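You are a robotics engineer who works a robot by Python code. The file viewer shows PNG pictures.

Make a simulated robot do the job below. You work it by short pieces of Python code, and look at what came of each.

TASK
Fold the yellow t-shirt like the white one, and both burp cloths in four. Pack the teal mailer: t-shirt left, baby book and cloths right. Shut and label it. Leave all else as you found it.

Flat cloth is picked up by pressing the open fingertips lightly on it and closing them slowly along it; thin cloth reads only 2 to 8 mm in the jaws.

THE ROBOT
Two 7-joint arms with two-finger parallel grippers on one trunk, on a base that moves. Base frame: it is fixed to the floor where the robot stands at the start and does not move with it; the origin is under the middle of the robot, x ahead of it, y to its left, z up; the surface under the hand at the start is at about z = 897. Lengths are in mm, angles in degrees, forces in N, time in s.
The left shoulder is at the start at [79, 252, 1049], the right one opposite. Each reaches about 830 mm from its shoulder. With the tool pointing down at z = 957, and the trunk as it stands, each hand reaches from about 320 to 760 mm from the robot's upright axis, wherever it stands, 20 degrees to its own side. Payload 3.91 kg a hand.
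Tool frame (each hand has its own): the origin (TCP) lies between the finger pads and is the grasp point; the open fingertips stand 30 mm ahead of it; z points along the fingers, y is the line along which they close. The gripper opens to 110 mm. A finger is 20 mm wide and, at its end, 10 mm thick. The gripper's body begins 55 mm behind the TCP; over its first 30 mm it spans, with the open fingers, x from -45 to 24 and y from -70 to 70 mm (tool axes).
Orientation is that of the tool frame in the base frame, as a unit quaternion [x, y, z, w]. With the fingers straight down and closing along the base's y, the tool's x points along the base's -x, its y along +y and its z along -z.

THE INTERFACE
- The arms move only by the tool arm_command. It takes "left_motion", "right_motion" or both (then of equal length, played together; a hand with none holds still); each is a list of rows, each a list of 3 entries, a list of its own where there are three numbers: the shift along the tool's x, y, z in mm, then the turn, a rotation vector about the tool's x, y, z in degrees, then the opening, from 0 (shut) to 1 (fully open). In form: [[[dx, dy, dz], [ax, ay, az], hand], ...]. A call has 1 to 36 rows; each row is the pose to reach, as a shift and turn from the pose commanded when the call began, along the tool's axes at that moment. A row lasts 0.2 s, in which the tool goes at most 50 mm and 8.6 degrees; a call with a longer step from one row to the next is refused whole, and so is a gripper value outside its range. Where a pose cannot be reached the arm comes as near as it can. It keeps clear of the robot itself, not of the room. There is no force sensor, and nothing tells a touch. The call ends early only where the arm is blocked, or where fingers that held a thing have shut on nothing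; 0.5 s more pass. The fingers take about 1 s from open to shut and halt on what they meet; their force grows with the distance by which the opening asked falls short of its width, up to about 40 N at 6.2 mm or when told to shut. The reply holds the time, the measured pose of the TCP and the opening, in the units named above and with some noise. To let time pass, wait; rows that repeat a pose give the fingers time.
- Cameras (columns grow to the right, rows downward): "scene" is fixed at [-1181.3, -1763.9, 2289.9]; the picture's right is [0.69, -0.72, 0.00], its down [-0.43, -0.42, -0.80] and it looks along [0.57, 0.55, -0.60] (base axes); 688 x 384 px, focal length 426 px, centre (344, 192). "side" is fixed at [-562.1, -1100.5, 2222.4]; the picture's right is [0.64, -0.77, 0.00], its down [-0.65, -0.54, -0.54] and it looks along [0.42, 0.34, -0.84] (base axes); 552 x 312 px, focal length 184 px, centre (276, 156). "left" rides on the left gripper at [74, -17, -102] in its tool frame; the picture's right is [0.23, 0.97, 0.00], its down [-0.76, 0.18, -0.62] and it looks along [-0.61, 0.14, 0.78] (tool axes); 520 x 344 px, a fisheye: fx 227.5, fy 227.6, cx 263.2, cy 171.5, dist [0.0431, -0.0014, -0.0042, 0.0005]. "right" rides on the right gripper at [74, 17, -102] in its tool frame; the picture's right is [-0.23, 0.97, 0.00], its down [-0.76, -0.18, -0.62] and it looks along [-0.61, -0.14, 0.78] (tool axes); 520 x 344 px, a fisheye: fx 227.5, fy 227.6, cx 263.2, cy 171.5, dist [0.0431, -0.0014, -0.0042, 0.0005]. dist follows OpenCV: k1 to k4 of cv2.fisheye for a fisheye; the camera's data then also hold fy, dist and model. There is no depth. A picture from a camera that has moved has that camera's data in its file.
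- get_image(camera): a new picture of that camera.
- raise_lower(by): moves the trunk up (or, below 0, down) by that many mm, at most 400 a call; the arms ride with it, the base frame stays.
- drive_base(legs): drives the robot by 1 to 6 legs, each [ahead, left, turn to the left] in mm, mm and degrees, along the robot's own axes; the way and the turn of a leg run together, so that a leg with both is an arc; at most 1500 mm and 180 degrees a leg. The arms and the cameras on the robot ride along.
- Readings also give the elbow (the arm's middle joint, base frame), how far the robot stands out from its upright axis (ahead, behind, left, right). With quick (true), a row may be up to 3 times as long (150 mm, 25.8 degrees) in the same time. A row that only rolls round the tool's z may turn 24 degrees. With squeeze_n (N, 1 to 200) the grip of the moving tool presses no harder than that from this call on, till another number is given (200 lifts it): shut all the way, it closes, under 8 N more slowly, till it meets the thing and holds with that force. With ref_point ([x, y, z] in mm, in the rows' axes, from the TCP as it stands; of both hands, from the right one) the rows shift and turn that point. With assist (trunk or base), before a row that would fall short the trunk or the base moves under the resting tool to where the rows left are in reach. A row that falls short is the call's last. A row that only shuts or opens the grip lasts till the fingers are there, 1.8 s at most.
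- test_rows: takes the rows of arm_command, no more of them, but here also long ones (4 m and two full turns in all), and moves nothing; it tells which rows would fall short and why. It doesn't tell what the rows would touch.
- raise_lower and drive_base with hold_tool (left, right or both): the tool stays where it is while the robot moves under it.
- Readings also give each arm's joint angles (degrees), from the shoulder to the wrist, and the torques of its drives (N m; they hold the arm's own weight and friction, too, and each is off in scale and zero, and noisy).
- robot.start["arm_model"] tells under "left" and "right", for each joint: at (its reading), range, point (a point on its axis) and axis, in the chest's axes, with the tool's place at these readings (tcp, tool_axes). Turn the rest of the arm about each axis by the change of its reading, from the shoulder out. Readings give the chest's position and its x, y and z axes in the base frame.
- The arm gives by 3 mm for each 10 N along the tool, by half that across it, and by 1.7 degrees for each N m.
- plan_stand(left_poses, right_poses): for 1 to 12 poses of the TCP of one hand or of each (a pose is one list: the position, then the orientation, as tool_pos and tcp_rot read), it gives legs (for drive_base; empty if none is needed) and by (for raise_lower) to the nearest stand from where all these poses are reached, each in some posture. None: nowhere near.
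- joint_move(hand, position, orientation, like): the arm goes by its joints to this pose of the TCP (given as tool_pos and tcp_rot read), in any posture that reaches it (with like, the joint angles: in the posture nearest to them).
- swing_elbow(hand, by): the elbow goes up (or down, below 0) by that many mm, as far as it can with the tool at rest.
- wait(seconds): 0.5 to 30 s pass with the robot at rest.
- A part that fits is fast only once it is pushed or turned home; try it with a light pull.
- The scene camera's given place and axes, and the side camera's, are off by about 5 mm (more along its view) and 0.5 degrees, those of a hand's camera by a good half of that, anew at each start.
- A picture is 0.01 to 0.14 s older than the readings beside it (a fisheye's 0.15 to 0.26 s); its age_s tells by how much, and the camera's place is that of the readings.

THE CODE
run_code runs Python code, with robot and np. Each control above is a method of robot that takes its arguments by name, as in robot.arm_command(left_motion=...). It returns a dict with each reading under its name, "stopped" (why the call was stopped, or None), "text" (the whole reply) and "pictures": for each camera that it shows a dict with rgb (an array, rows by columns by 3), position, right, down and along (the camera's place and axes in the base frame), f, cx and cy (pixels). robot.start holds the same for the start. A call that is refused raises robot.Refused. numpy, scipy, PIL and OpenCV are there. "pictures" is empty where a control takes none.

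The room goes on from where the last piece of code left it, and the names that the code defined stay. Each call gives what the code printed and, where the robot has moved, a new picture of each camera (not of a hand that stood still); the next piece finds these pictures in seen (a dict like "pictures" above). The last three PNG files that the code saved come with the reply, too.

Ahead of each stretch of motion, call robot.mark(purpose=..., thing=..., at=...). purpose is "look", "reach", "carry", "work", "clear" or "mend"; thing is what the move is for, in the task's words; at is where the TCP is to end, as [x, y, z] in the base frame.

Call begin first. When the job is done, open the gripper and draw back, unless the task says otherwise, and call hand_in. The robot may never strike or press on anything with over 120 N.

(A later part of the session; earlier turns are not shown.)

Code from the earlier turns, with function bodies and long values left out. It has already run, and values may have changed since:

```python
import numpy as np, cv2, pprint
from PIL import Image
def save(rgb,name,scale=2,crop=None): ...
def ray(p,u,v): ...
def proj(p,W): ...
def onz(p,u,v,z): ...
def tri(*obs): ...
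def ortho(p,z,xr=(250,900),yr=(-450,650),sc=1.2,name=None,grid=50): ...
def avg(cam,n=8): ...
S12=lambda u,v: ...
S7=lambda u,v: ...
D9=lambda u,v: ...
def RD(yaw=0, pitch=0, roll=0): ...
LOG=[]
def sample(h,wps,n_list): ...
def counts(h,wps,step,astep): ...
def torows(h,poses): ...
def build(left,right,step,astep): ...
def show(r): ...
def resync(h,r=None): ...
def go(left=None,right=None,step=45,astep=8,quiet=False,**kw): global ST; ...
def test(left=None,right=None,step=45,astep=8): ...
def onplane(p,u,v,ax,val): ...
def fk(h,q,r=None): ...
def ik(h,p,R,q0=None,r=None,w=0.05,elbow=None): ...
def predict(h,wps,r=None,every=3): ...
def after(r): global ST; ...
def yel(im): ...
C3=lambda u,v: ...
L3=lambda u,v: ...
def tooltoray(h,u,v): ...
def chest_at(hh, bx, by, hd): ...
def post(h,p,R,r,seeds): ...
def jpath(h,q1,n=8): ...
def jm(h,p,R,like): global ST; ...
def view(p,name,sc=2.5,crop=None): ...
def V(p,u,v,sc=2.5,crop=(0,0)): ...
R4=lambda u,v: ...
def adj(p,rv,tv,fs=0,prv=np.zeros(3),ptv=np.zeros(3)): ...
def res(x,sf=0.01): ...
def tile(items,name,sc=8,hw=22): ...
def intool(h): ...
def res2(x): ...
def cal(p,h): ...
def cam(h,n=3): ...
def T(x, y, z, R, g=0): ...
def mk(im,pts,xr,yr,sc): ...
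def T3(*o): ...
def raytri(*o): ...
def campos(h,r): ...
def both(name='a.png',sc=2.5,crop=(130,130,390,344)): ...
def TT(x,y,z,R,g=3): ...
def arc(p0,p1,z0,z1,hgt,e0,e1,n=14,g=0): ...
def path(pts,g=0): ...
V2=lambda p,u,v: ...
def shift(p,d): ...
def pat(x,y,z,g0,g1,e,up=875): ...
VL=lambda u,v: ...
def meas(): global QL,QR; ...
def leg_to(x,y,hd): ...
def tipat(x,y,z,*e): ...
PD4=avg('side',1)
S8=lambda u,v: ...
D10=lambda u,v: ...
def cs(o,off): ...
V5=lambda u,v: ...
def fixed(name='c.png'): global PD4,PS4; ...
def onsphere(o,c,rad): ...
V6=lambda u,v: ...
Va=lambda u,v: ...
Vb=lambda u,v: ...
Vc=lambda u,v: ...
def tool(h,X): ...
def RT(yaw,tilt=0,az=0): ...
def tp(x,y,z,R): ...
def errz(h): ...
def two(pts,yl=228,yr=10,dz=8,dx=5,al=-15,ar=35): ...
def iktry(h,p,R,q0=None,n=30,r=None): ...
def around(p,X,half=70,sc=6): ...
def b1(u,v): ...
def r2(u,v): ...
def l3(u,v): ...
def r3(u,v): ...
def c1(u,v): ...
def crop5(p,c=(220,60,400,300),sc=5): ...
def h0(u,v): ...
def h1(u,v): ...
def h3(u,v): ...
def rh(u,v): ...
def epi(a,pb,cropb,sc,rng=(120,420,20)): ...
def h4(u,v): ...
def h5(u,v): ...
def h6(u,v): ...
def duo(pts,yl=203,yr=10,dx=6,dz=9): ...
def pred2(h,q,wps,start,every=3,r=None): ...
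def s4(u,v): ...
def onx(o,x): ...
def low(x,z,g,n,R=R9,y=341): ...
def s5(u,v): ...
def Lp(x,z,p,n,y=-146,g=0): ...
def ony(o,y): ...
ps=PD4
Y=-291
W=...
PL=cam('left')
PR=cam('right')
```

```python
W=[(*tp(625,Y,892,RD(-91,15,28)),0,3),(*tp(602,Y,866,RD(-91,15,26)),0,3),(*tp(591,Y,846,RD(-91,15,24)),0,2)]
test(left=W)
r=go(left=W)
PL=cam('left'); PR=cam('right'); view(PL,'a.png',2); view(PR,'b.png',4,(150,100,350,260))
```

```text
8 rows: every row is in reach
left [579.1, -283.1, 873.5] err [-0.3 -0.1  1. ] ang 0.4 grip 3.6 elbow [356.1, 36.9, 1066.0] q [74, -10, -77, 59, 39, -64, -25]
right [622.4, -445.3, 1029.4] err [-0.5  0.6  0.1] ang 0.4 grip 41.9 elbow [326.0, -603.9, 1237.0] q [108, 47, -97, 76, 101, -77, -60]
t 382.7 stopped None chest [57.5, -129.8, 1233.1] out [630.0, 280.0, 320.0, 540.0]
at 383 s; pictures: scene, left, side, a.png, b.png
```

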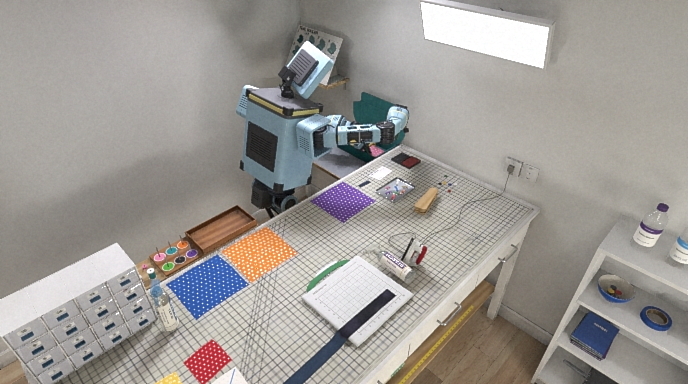

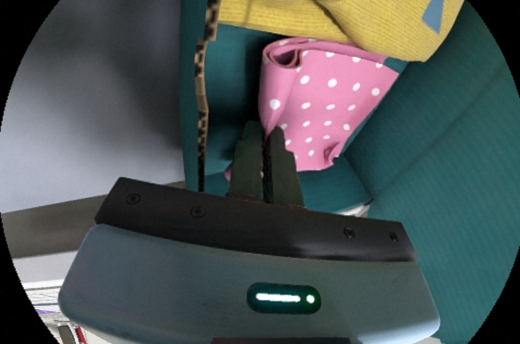

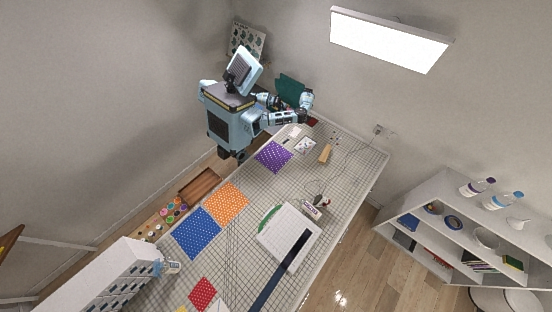

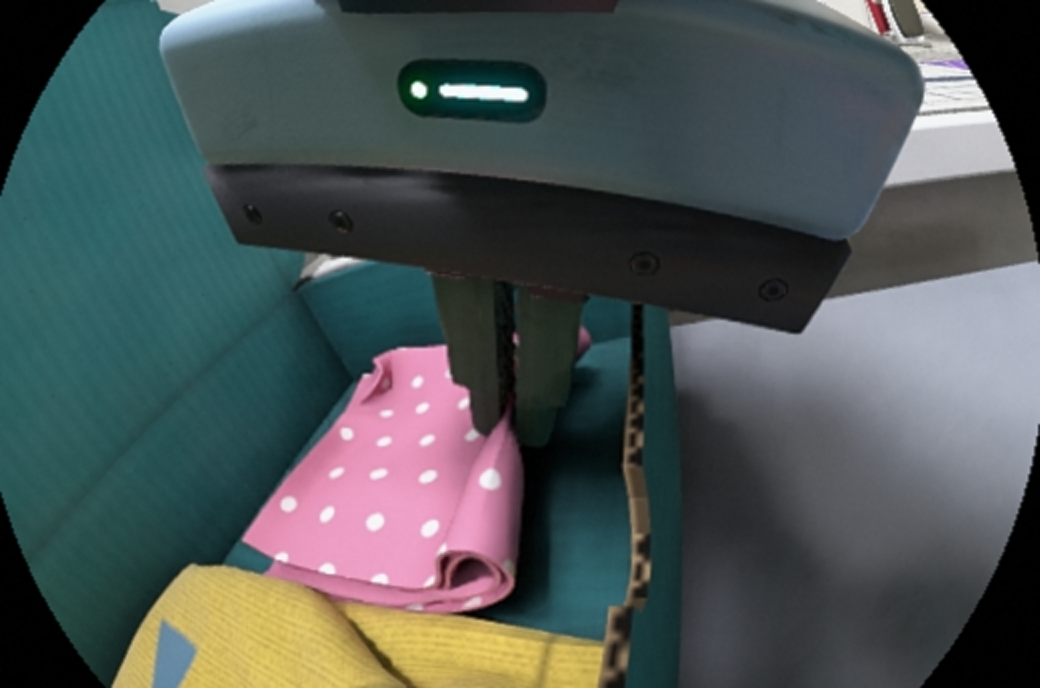

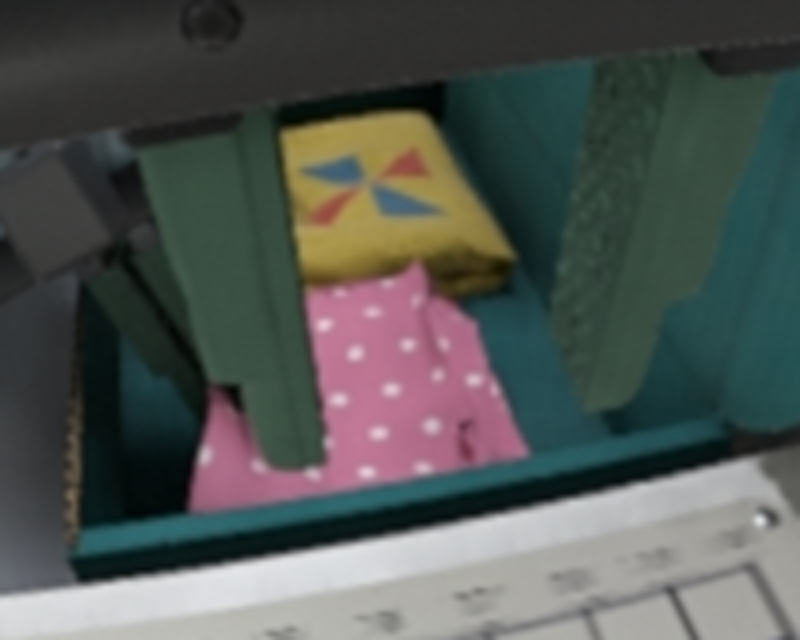

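```python
c=(150,100)
for uv in [(475,320),(530,458),(450,300)]: print('low',[onz(*V(PR,*uv,4,c),z).round().tolist() for z in(831,843)])
print('topcorner',tri(V(PR,420,262,4,c),V(PL,243,541,2)))
print('curl',tri(V(PR,467,425,4,c),V(PL,380,372,2)))
for uv in [(265,573),(440,610),(515,590)]: print('left cam',[onz(*V(PL,*uv,2),z).round().tolist() for z in(823,835,850)])
ortho(PL,832,(520,780),(-420,-160),3.2,'a.png',20);
```

```text
low [[705.0, -247.0, 831.0], [700.0, -259.0, 843.0]]
low [[701.0, -330.0, 831.0], [697.0, -339.0, 843.0]]
low [[697.0, -230.0, 831.0], [693.0, -244.0, 843.0]]
topcorner (array([ 681.5, -228.6,  852.7]), [2.3, 2.3])
curl (array([ 671.5, -328. ,  851.4]), [4.4, 4.4])
left cam [[698.0, -231.0, 823.0], [681.0, -226.0, 835.0], [660.0, -220.0, 850.0]]
left cam [[610.0, -229.0, 823.0], [602.0, -224.0, 835.0], [592.0, -218.0, 850.0]]
left cam [[587.0, -238.0, 823.0], [581.0, -232.0, 835.0], [574.0, -225.0, 850.0]]
at 383 s; pictures: a.png
```

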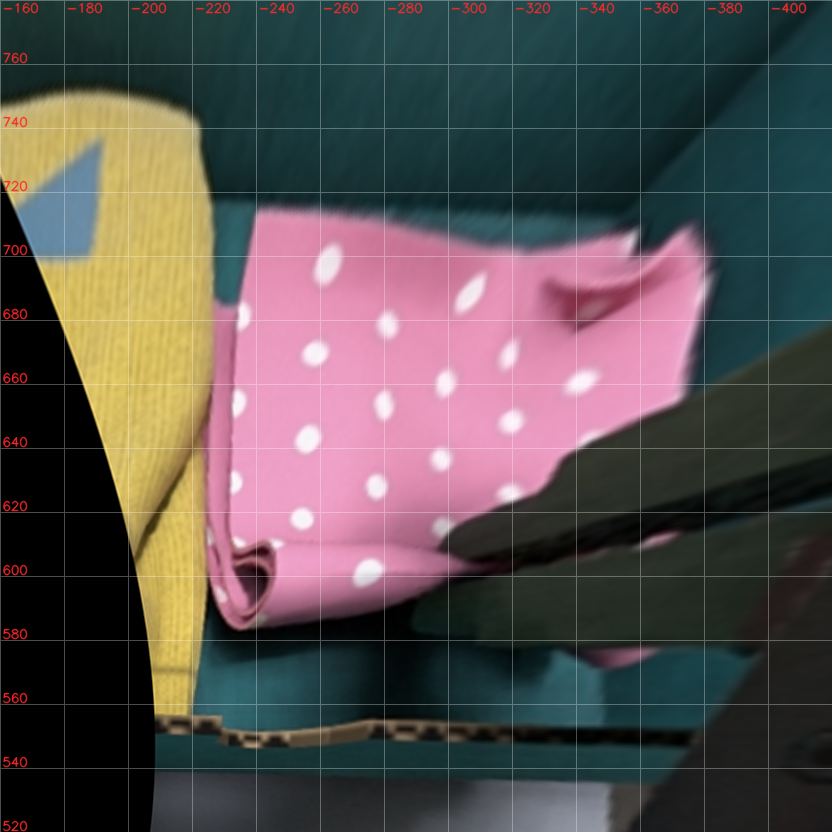

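```python
Rr=RD(-91,15,17)
def inner(x,z,g,R=Rr,y=Y):
    # TCP such that the +y pad's face tip centre is at x,y and its lowest corner at z
    low=min(R.apply([s*9.5,0,0])[2] for s in(-1,1))
    return np.array([x,y,z-low])-R.apply([0,g/2,30])
W=[(inner(596,837,3),Rr,0,2),(inner(606,836.5,16),Rr,16,2),(inner(622,836,34),Rr,34,3)]
test(left=W)
robot.mark(purpose="carry",thing="pink burp cloth",at=[float(v) for v in W[-1][0]])
r=go(left=W)
PL=cam('left'); PR=cam('right'); view(PL,'a.png',2); view(PR,'b.png',4,(150,100,350,260))
```

```text
7 rows: every row is in reach
left [597.2, -282.8, 862.4] err [-0.2  0.   1.3] ang 0.3 grip 34.3 elbow [353.9, 5.9, 1082.8] q [76, -16, -73, 43, 48, -63, -36]
right [622.3, -445.3, 1029.4] err [-0.6  0.6  0.1] ang 0.4 grip 41.9 elbow [326.0, -603.9, 1237.0] q [108, 47, -97, 76, 101, -77, -60]
t 384.4 stopped None chest [57.3, -129.8, 1233.1] out [630.0, 280.0, 320.0, 540.0]
at 385 s; pictures: scene, left, side, a.png, b.png
```

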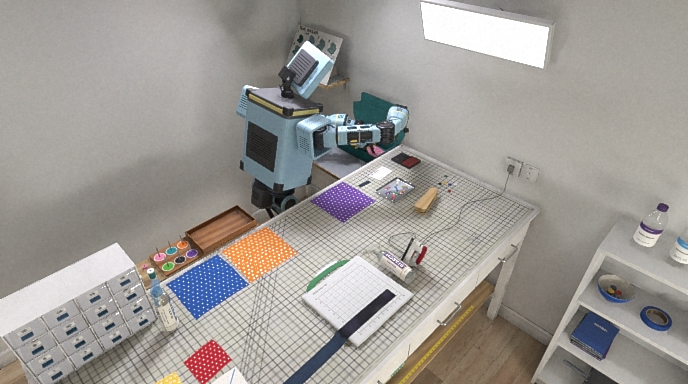

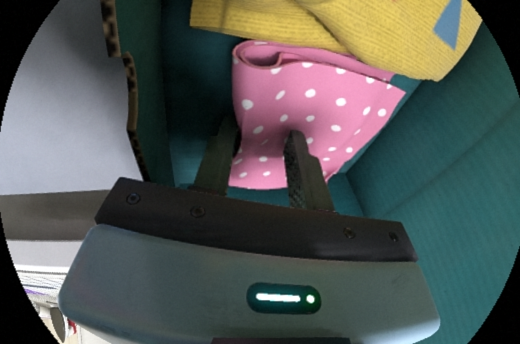

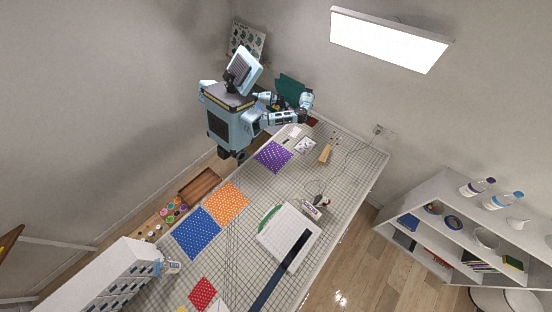

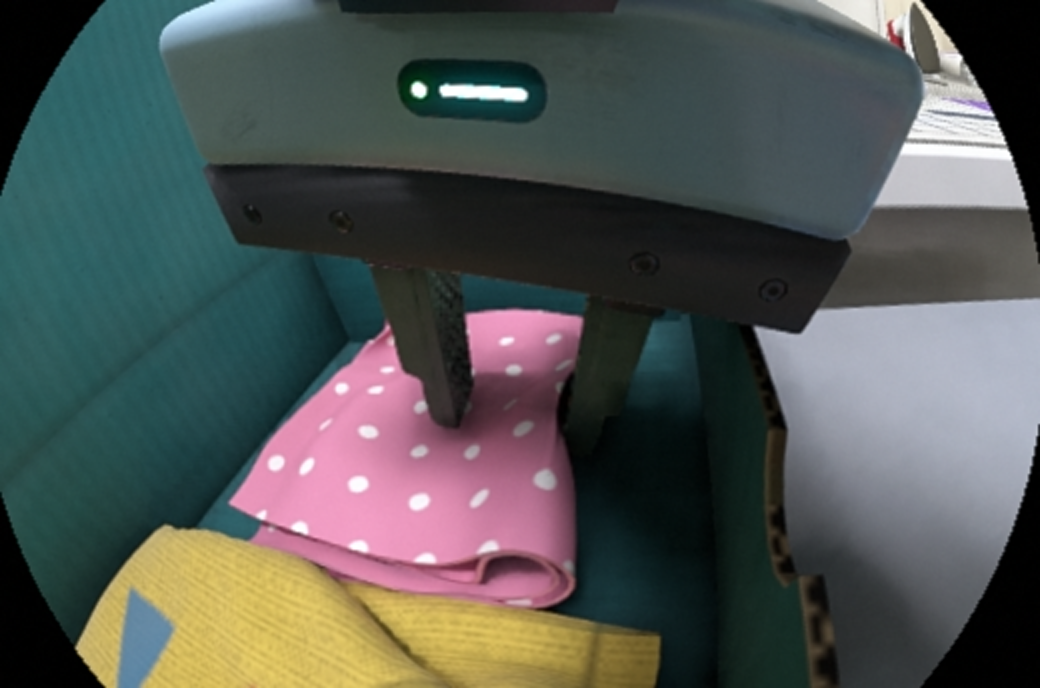

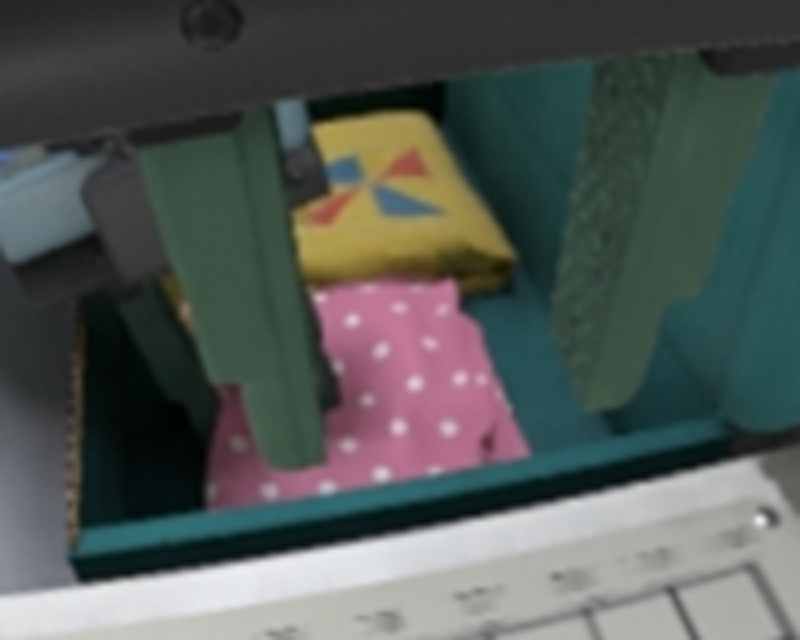

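```python
Rb=RD(-180,10,0)
W=[(inner(616,870,34),Rr,34,2),(*tp(590,-270,950,RD(-95,15,17)),38,3),(*tp(500,-60,960,RD(-140,8,8)),42,6),(*tp(466,95,885,Rb),42,6)]
predict('left',W+[(T(466,95,817,Rb,42),Rb,42)],every=2); test(left=W+[(T(466,95,817,Rb,42),Rb,42)])
```

```text
0 [ 594. -283.  878.] err 0.0 0.0 [76, -14, -73, 47, 48, -66, -34] elbow [ 358.   14. 1085.] wrist [ 542. -233. 1054.]
2 [ 588. -276.  923.] err 0.0 0.0 [79, -10, -72, 57, 49, -72, -32] elbow [ 370.   36. 1094.] wrist [ 537. -224. 1098.]
4 [ 582. -262.  978.] err 0.0 0.0 [82, -6, -69, 66, 53, -79, -32] elbow [ 383.   59. 1111.] wrist [ 533. -208. 1153.]
6 [ 555. -192.  982.] err 0.0 0.0 [81, 6, -69, 82, 61, -85, -44] elbow [ 386.  130. 1103.] wrist [ 524. -139. 1161.]
8 [ 528. -123.  986.] err 0.0 0.0 [81, 17, -68, 93, 69, -90, -58] elbow [ 379.  193. 1104.] wrist [ 515.  -76. 1169.]
10 [501. -54. 989.] err 0.0 0.0 [80, 27, -67, 101, 76, -94, -72] elbow [ 362.  249. 1111.] wrist [ 504.  -17. 1176.]
12 [491.  -4. 964.] err 0.0 0.0 [79, 33, -69, 102, 78, -95, -89] elbow [ 345.  282. 1109.] wrist [ 507.   23. 1152.]
14 [481.  45. 940.] err 0.0 0.0 [77, 39, -71, 103, 79, -95, -107] elbow [ 326.  309. 1109.] wrist [ 507.   60. 1127.]
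16 [471.  95. 915.] err 0.0 0.0 [76, 44, -74, 103, 78, -96, -124] elbow [ 308.  333. 1112.] wrist [ 504.   95. 1102.]
18 [471.  95. 848.] err 0.0 0.0 [71, 42, -77, 97, 72, -89, -127] elbow [ 303.  323. 1086.] wrist [ 504.   95. 1035.]
19 rows: every row is in reach
at 385 s; pictures: scene, side
```

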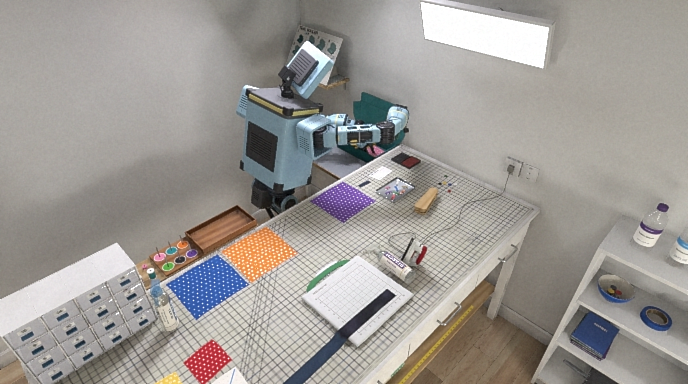

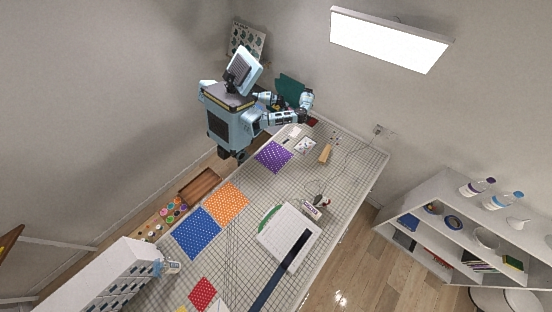

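```python
robot.mark(purpose="clear",thing="pink burp cloth",at=[float(v) for v in W[1][0]])
r=go(left=W[:2])
PL=cam('left'); PR=cam('right'); ortho(PL,836,(520,780),(-420,-160),3.2,'a.png',20); view(PR,'b.png',4,(150,100,350,260))
```

```text
left [581.7, -260.8, 977.7] err [-0.5  0.7 -0. ] ang 0.3 grip 37.2 elbow [384.8, 61.0, 1113.0] q [83, -6, -70, 67, 53, -79, -31]
right [622.4, -445.3, 1029.1] err [-0.5  0.6 -0.2] ang 0.4 grip 41.9 elbow [326.2, -604.0, 1235.9] q [108, 47, -97, 76, 101, -77, -60]
t 386.7 stopped None chest [57.4, -129.7, 1232.8] out [630.0, 280.0, 310.0, 540.0]
at 387 s; pictures: scene, left, side, a.png, b.png
```

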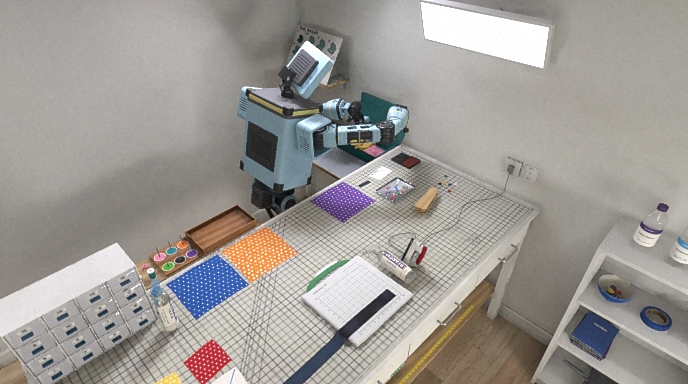

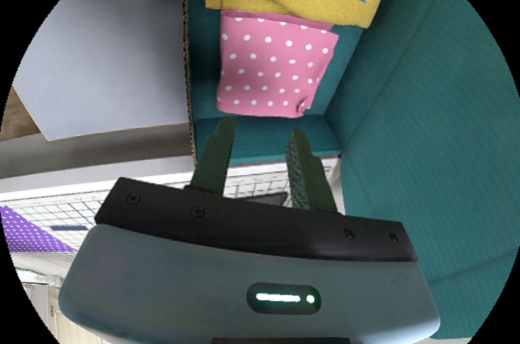

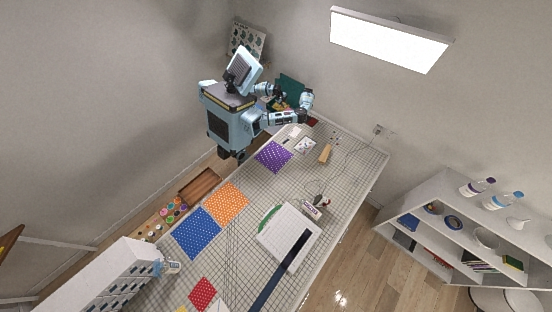

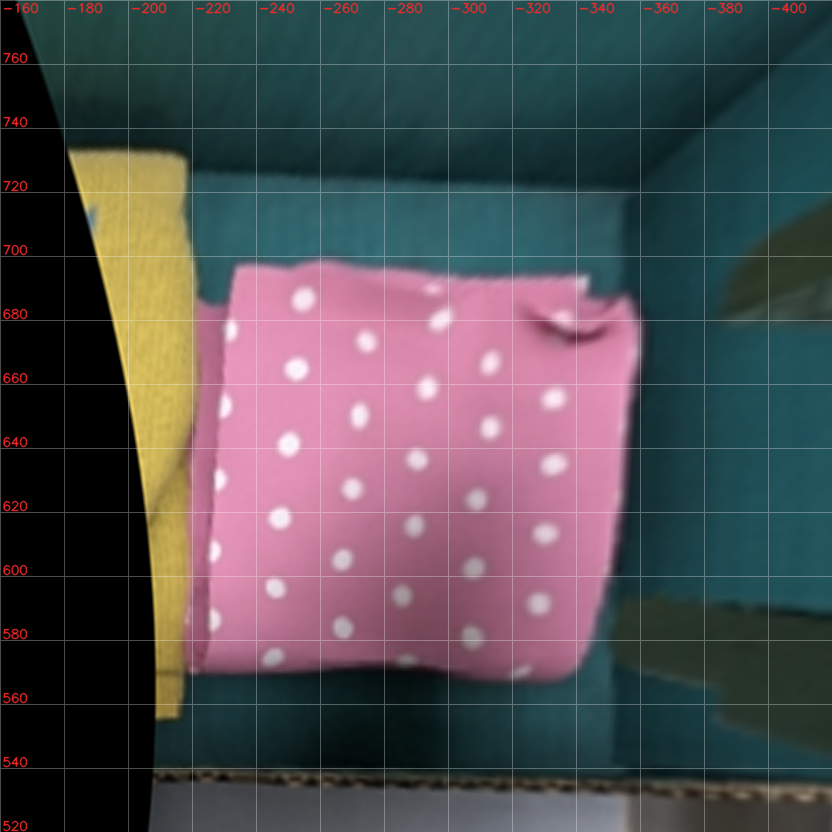

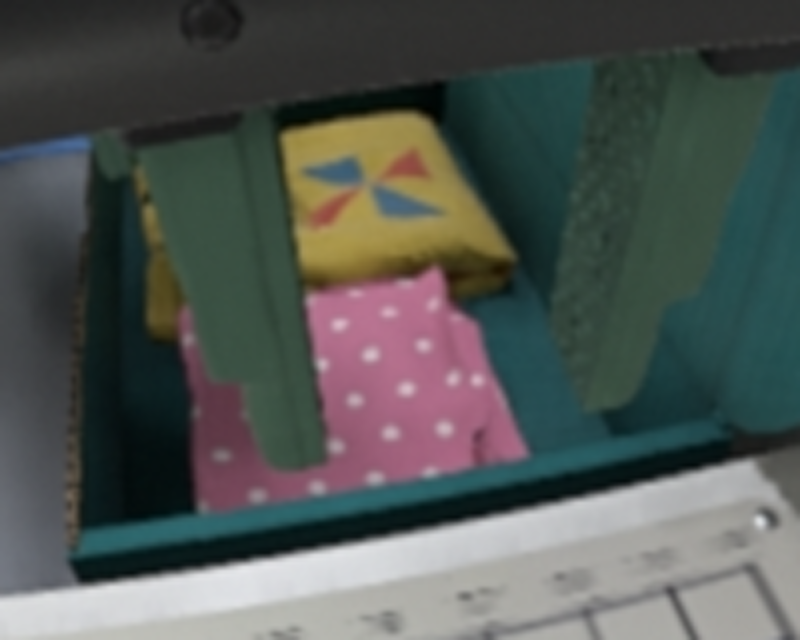

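```python
view(PL,'a.png',5,(160,200,320,344))
im=cam('right',5); view(im,'b.png',8,(185,150,305,240)); PR=im
```

```text
at 387 s; pictures: a.png, b.png
```

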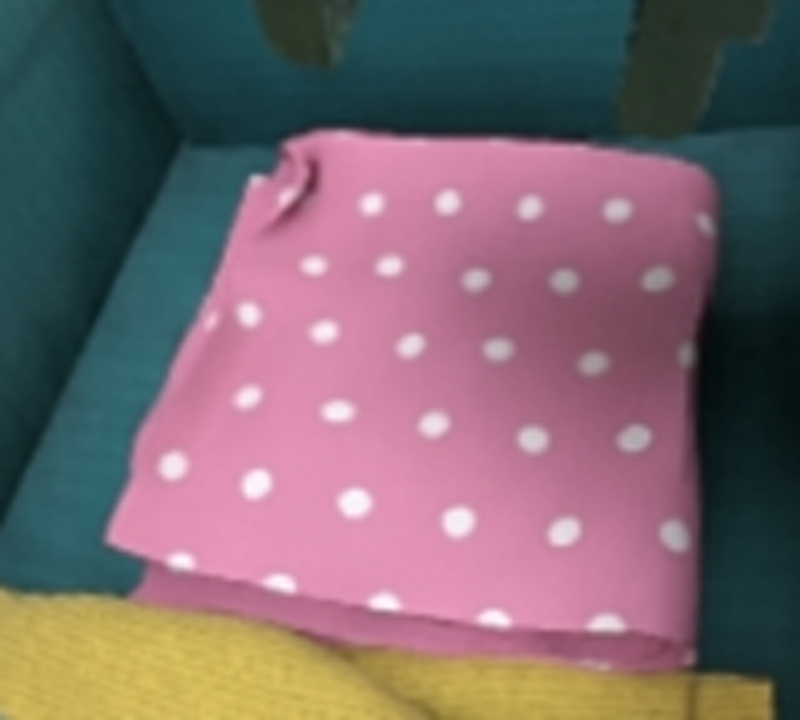

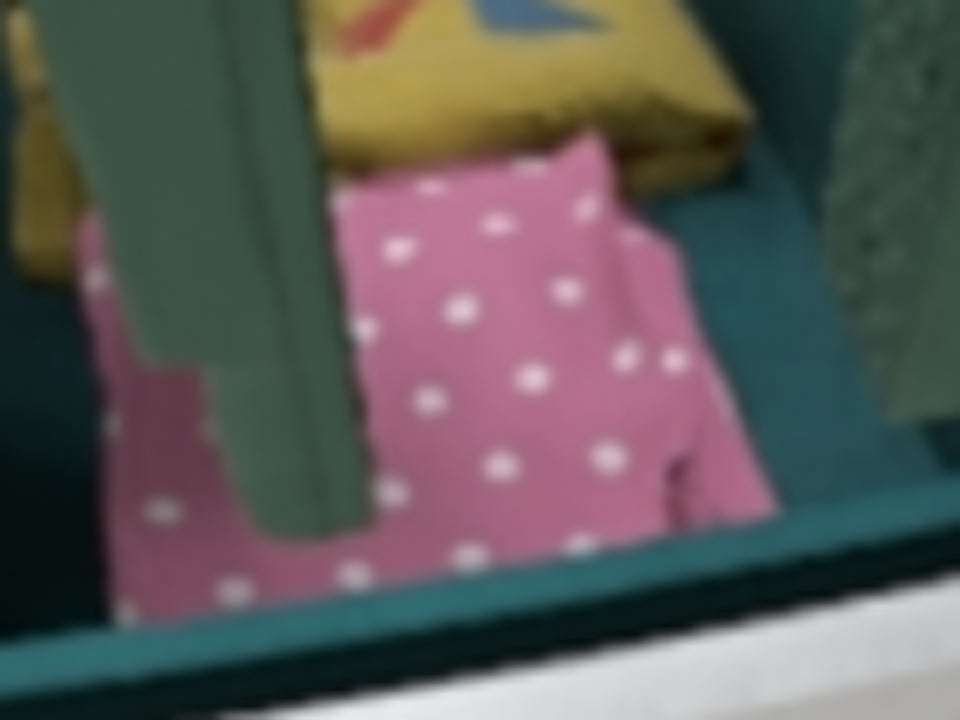

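```python
cl=(160,200);cr=(185,150)
PRs=dict(PR); PRs['position']=np.array(PR['position'])-np.array([7,-7,8])
for a,b in [((107,542),(590,128)),((173,465),(587,208)),((257,483),(497,224)),((247,397),(566,290)),((338,410),(461,309)),((324,331),(532,378)),((248,314),(626,356)),((211,319),(675,360)),((314,265),(608,458)),((355,502),(400,249))]:
    print(tri(V(PL,*a,5,cl),V(PRs,*b,8,cr)))
```

```text
(array([ 682.5, -228.2,  851.6]), [2.6, 2.6])
(array([ 676.1, -249.6,  847.3]), [2.7, 2.7])
(array([ 656.6, -248.5,  845.5]), [2.6, 2.6])
(array([ 666. , -270. ,  843.8]), [2.5, 2.5])
(array([ 644.2, -269. ,  842.3]), [2.7, 2.7])
(array([ 653.6, -290.3,  840.9]), [2.4, 2.4])
(array([ 672.3, -291.9,  844.4]), [2.4, 2.4])
(array([ 683.2, -292. ,  841.2]), [2.9, 2.9])
(array([ 663.1, -311.6,  837.7]), [2.2, 2.2])
(array([ 635.6, -247.8,  841.9]), [2.7, 2.7])
at 387 s; pictures: none, as the robot has not moved
```

```python
robot.mark(purpose="reach",thing="blue burp cloth",at=[471,95,848])
r=go(left=W[2:])
PL=cam('left'); ortho(PL,822,(360,600),(-60,200),3.2,'a.png',20); view(PL,'b.png',2)
```

```text
left [470.7, 95.5, 913.9] err [-0.5  0.5 -0.6] ang 0.2 grip 40.3 elbow [308.9, 334.0, 1115.1] q [77, 44, -75, 103, 78, -95, -124]
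right [622.5, -445.2, 1029.4] err [-0.4  0.7  0.1] ang 0.4 grip 41.9 elbow [326.1, -604.1, 1236.8] q [108, 47, -97, 76, 101, -77, -60]
t 389.6 stopped None chest [57.3, -129.7, 1233.5] out [630.0, 280.0, 540.0, 540.0]
at 390 s; pictures: scene, left, side, a.png, b.png
```

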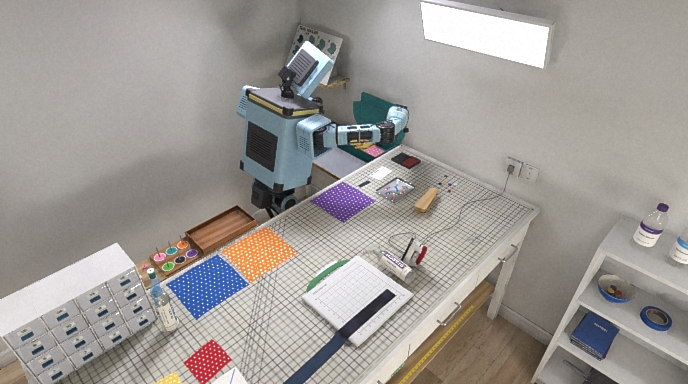

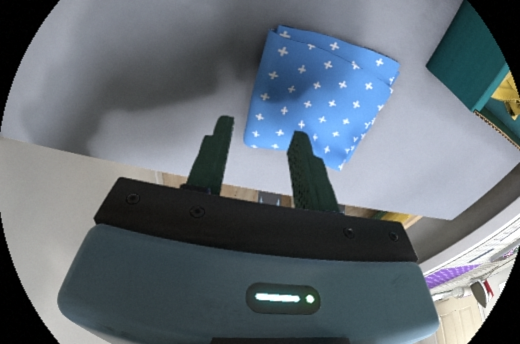

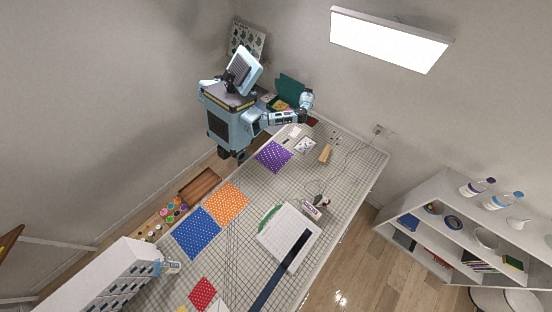

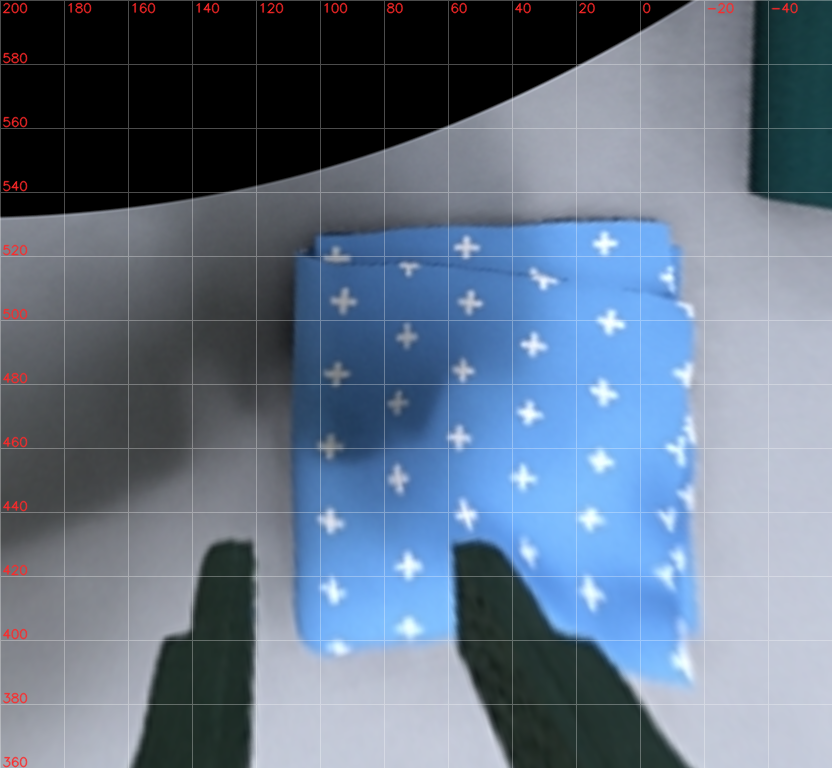

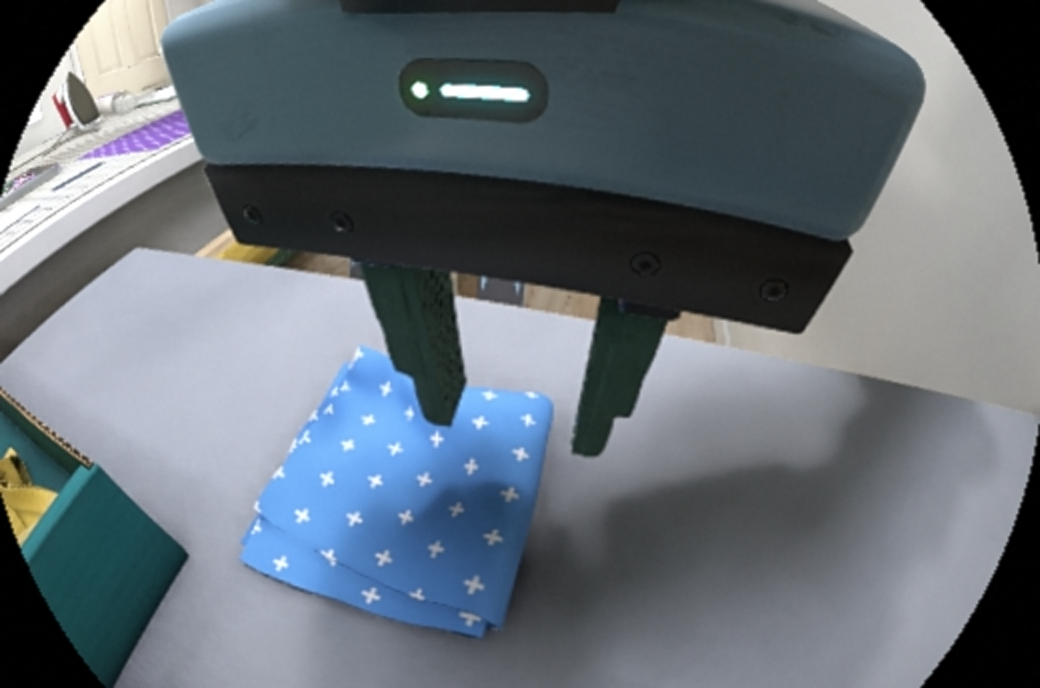

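```python
P=T(461,92,818,Rb,40)
robot.mark(purpose="reach",thing="blue burp cloth",at=[float(v) for v in P])
r=go(left=[(T(461,92,838,Rb,40),Rb,42,2),(P,Rb,42,3)])
print(errz('left'))
PL=cam('left'); view(PL,'a.png',2)
```

```text
left [466.6, 92.4, 851.4] err [0.4 0.4 2.2] ang 0.2 grip 42.8 elbow [302.9, 325.0, 1089.0] q [72, 42, -78, 98, 73, -89, -126]
right [622.2, -445.2, 1029.1] err [-0.7  0.7 -0.2] ang 0.4 grip 41.9 elbow [326.1, -604.1, 1236.8] q [108, 47, -97, 76, 101, -77, -60]
t 391.1 stopped None chest [56.8, -129.6, 1233.6] out [630.0, 280.0, 530.0, 540.0]
2.206109721797816
at 391 s; pictures: scene, left, side, a.png
```

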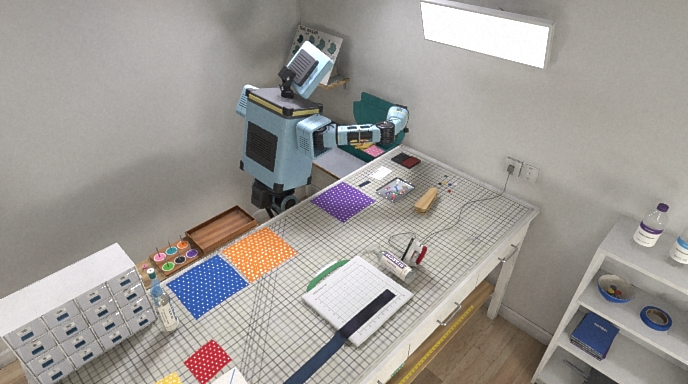

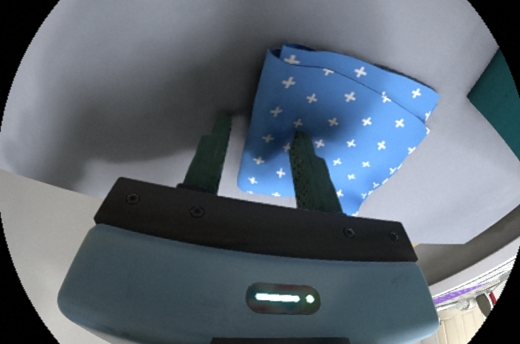

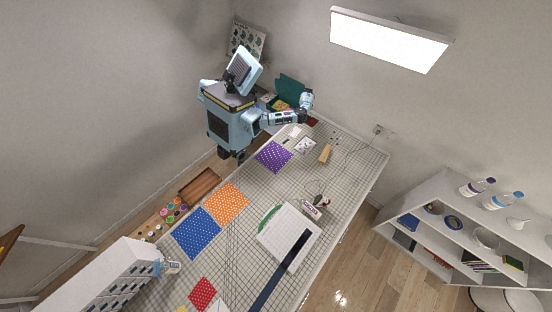

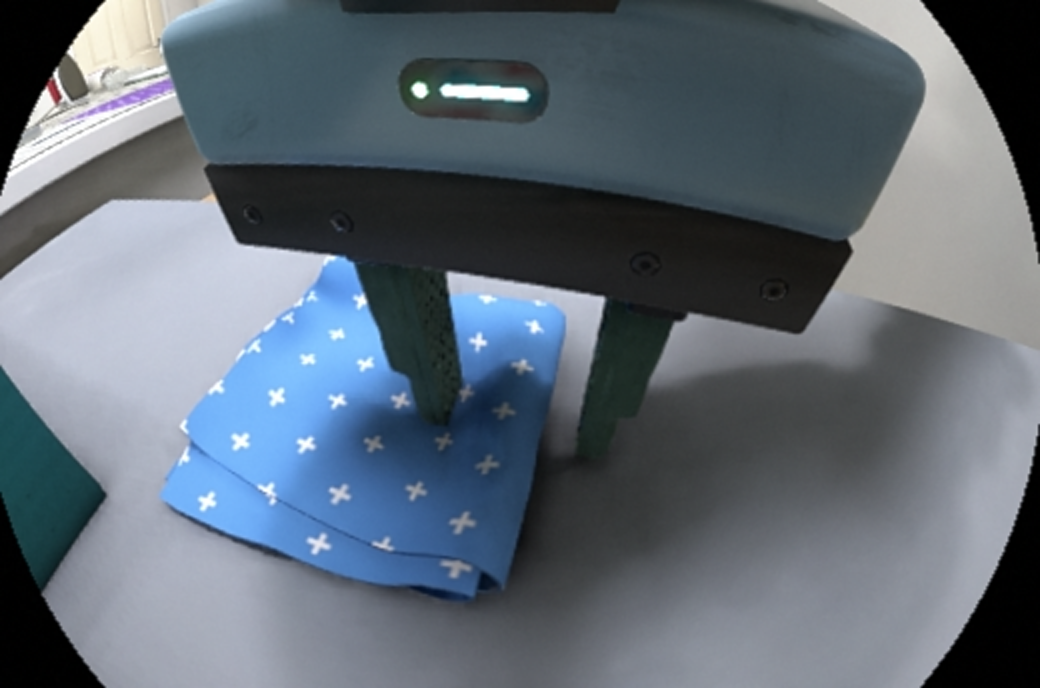

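```python
P1=T(461,90.5,817,Rb,40)
robot.mark(purpose="reach",thing="blue burp cloth",at=[float(v) for v in P1])
r=go(left=[(P1,Rb,30,3),(P1,Rb,0,5),(None,None,0,1)])
PL=cam('left'); view(PL,'a.png',2)
```

```text
left [466.3, 91.0, 851.6] err [0.1 0.5 3.4] ang 0.4 grip 2.9 elbow [303.0, 323.8, 1087.9] q [72, 42, -78, 98, 72, -89, -126]
right [622.1, -445.3, 1029.6] err [-0.8  0.6  0.3] ang 0.5 grip 41.9 elbow [326.1, -604.1, 1236.8] q [108, 47, -97, 76, 101, -77, -60]
t 396.8 stopped None chest [56.8, -129.8, 1233.5] out [630.0, 280.0, 530.0, 540.0]
at 397 s; pictures: scene, left, side, a.png
```

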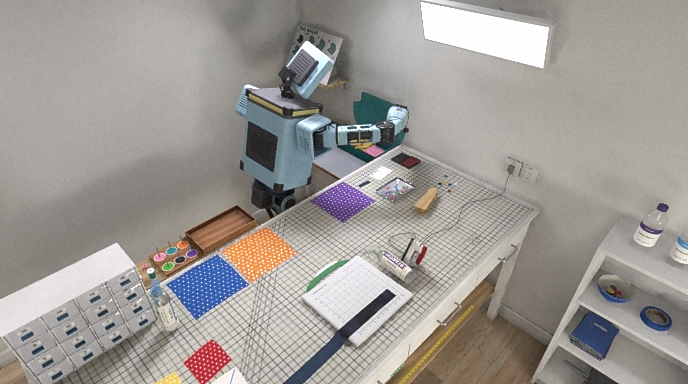

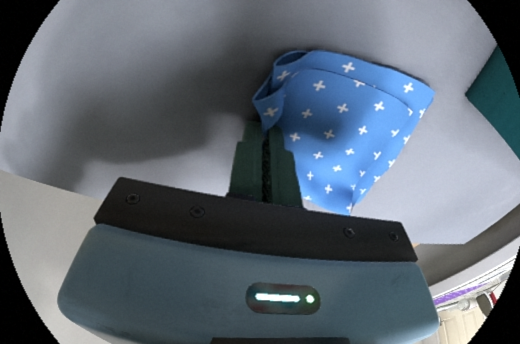

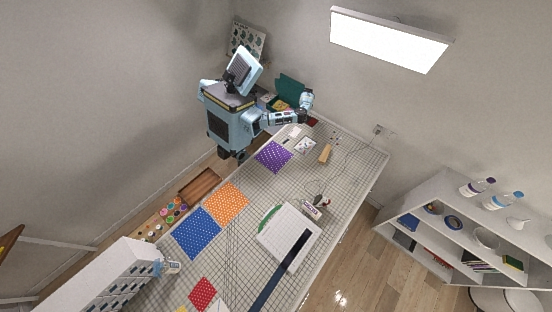

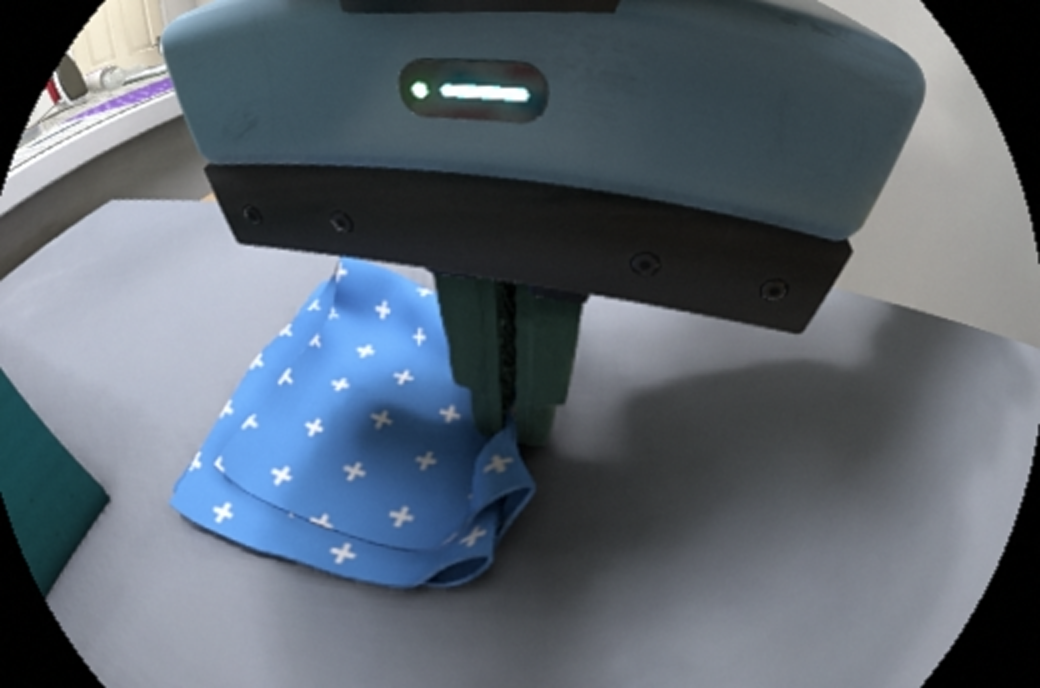

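```python
PL=cam('left',8); view(PL,'a.png',7,(190,180,310,305))
print([ (round(r['t']),r['left_grip_width'],r['right_grip_width']) for r in LOG if (0.5<r['left_grip_width']<9 or 0.5<r['right_grip_width']<9)])
```

```text
[(23, 2.9, 2.5), (26, 2.9, 2.4), (28, 2.9, 2.2), (31, 2.8, 2.2), (39, 2.1, 2.2), (42, 2.1, 2.0), (43, 2.1, 2.0), (53, 30.1, 2.8), (56, 30.1, 2.7), (59, 30.1, 2.7), (64, 30.1, 2.7), (96, 2.4, 30.0), (100, 2.2, 39.9), (109, 2.2, 48.9), (112, 2.2, 48.9), (115, 2.2, 42.8), (122, 2.2, 2.9), (124, 2.4, 2.9), (129, 2.4, 2.9), (134, 2.4, 2.9), (136, 2.4, 2.9), (140, 2.4, 2.9), (156, 3.4, 4.1), (157, 2.2, 0.0), (158, 2.2, 0.0), (160, 2.2, 33.3), (163, 2.2, 2.4), (167, 2.2, 2.2), (174, 2.2, 2.2), (176, 2.2, 2.2), (177, 2.2, 2.2), (191, 3.1, 28.6), (192, 3.1, 28.6), (194, 2.9, 28.6), (196, 2.9, 28.6), (215, 40.0, 2.7), (221, 40.0, 2.5), (225, 40.0, 2.5), (227, 40.0, 2.5), (231, 40.0, 2.5), (236, 46.1, 2.5), (239, 36.1, 2.5), (241, 2.0, 2.5), (244, 2.0, 2.7), (248, 2.0, 2.5), (252, 2.0, 2.5), (253, 2.0, 2.5), (268, 4.1, 30.1), (271, 3.6, 30.1), (273, 3.6, 30.1), (274, 3.6, 30.1), (291, 3.5, 30.1), (292, 3.2, 30.1), (294, 3.2, 30.1), (310, 7.1, 30.1), (313, 4.6, 30.1), (320, 4.5, 50.1), (326, 4.3, 50.1), (331, 4.3, 50.1), (336, 6.4, 50.1), (338, 6.0, 50.1), (339, 5.9, 50.1), (343, 5.6, 50.1), (368, 3.8, 41.9), (371, 3.6, 41.9), (376, 3.6, 41.9), (380, 3.6, 41.9), (383, 3.6, 41.9), (397, 2.9, 41.9)]
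at 397 s; pictures: a.png
```

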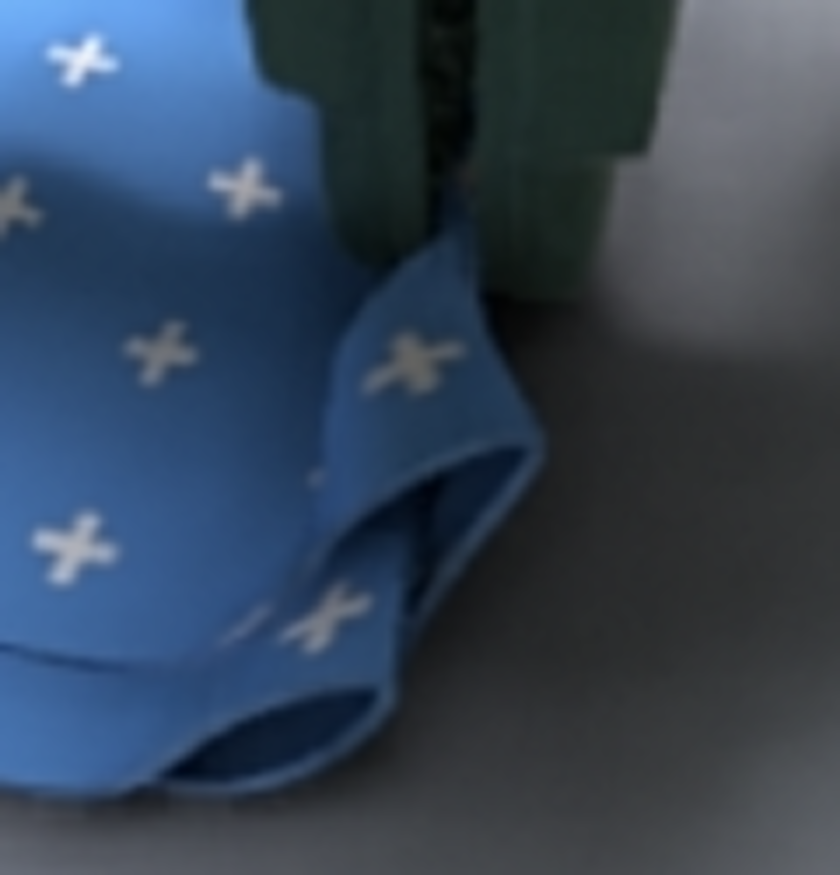

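```python
Rb2=RD(-180,10,3.5)
def innerb(y,z,g,R=Rb2,x=461):
    low=min(R.apply([s*9.5,0,0])[2] for s in(-1,1))
    return np.array([x,y,z-low])-R.apply([0,g/2,30])
print(Rb2.apply([0,1,0]))
W=[(innerb(77,819,33),Rb2,33,4),(innerb(77,817.3,33),Rb2,33,1)]
robot.mark(purpose="mend",thing="blue burp cloth",at=[float(v) for v in innerb(77,817.3,4)])
r=go(left=W)
PL=cam('left',4); view(PL,'a.png',4,(140,150,340,310))
```

```text
[ 1.22298005e-16 -9.98134798e-01  6.10485395e-02]
left [466.2, 94.8, 850.5] err [-0.  -0.5  3.1] ang 0.3 grip 32.3 elbow [295.0, 332.9, 1088.0] q [71, 44, -76, 98, 74, -86, -128]
right [622.2, -445.6, 1029.9] err [-0.7  0.3  0.6] ang 0.4 grip 41.9 elbow [326.1, -604.1, 1236.8] q [108, 47, -97, 76, 101, -77, -60]
t 398.0 stopped None chest [56.8, -130.0, 1233.6] out [630.0, 280.0, 540.0, 540.0]
at 398 s; pictures: scene, left, side, a.png
```

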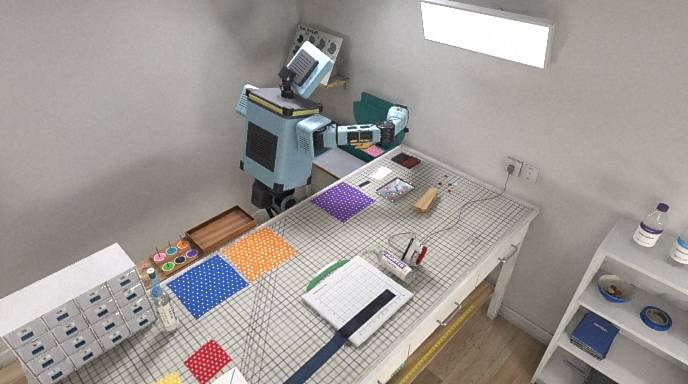

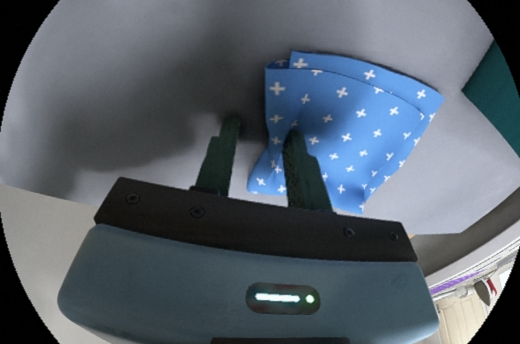

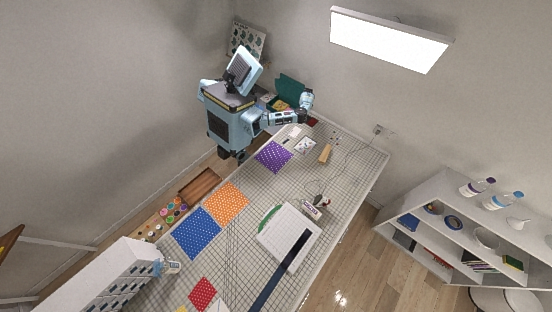

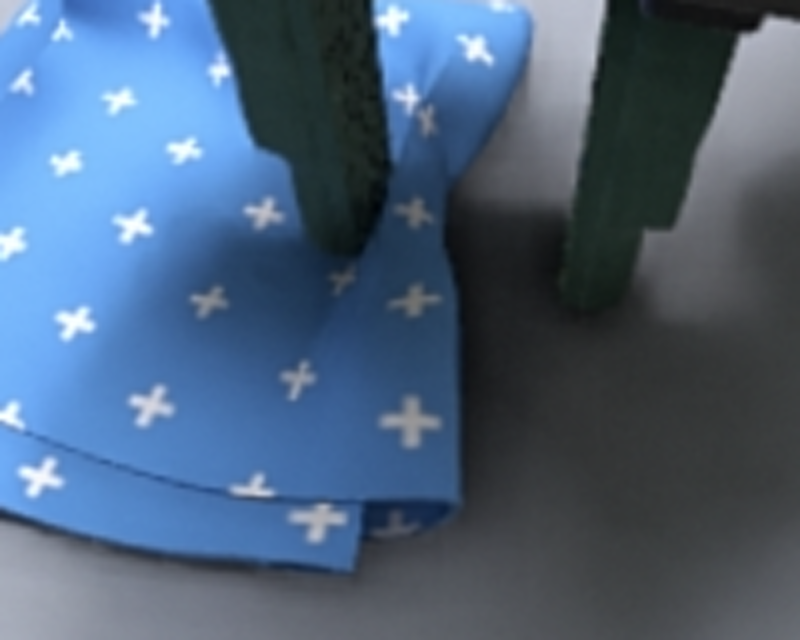

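```python
W=[(innerb(76,828,35),Rb2,35,1),(innerb(58,828,41),Rb2,41,2),(innerb(57,817.3,41),Rb2,41,3)]
robot.mark(purpose="mend",thing="blue burp cloth",at=[float(v) for v in innerb(57,817.3,4)])
r=go(left=W)
PL=cam('left',4); view(PL,'a.png',4,(140,150,340,310))
```

```text
left [466.2, 79.9, 850.9] err [-0.   0.6  3.7] ang 0.2 grip 41.4 elbow [301.0, 323.1, 1084.1] q [71, 42, -76, 98, 74, -87, -127]
right [621.9, -445.3, 1029.4] err [-1.   0.6  0.1] ang 0.4 grip 41.9 elbow [326.1, -604.1, 1236.8] q [108, 47, -97, 76, 101, -77, -60]
t 399.7 stopped None chest [56.6, -129.9, 1233.5] out [630.0, 280.0, 520.0, 540.0]
at 400 s; pictures: scene, left, side, a.png
```

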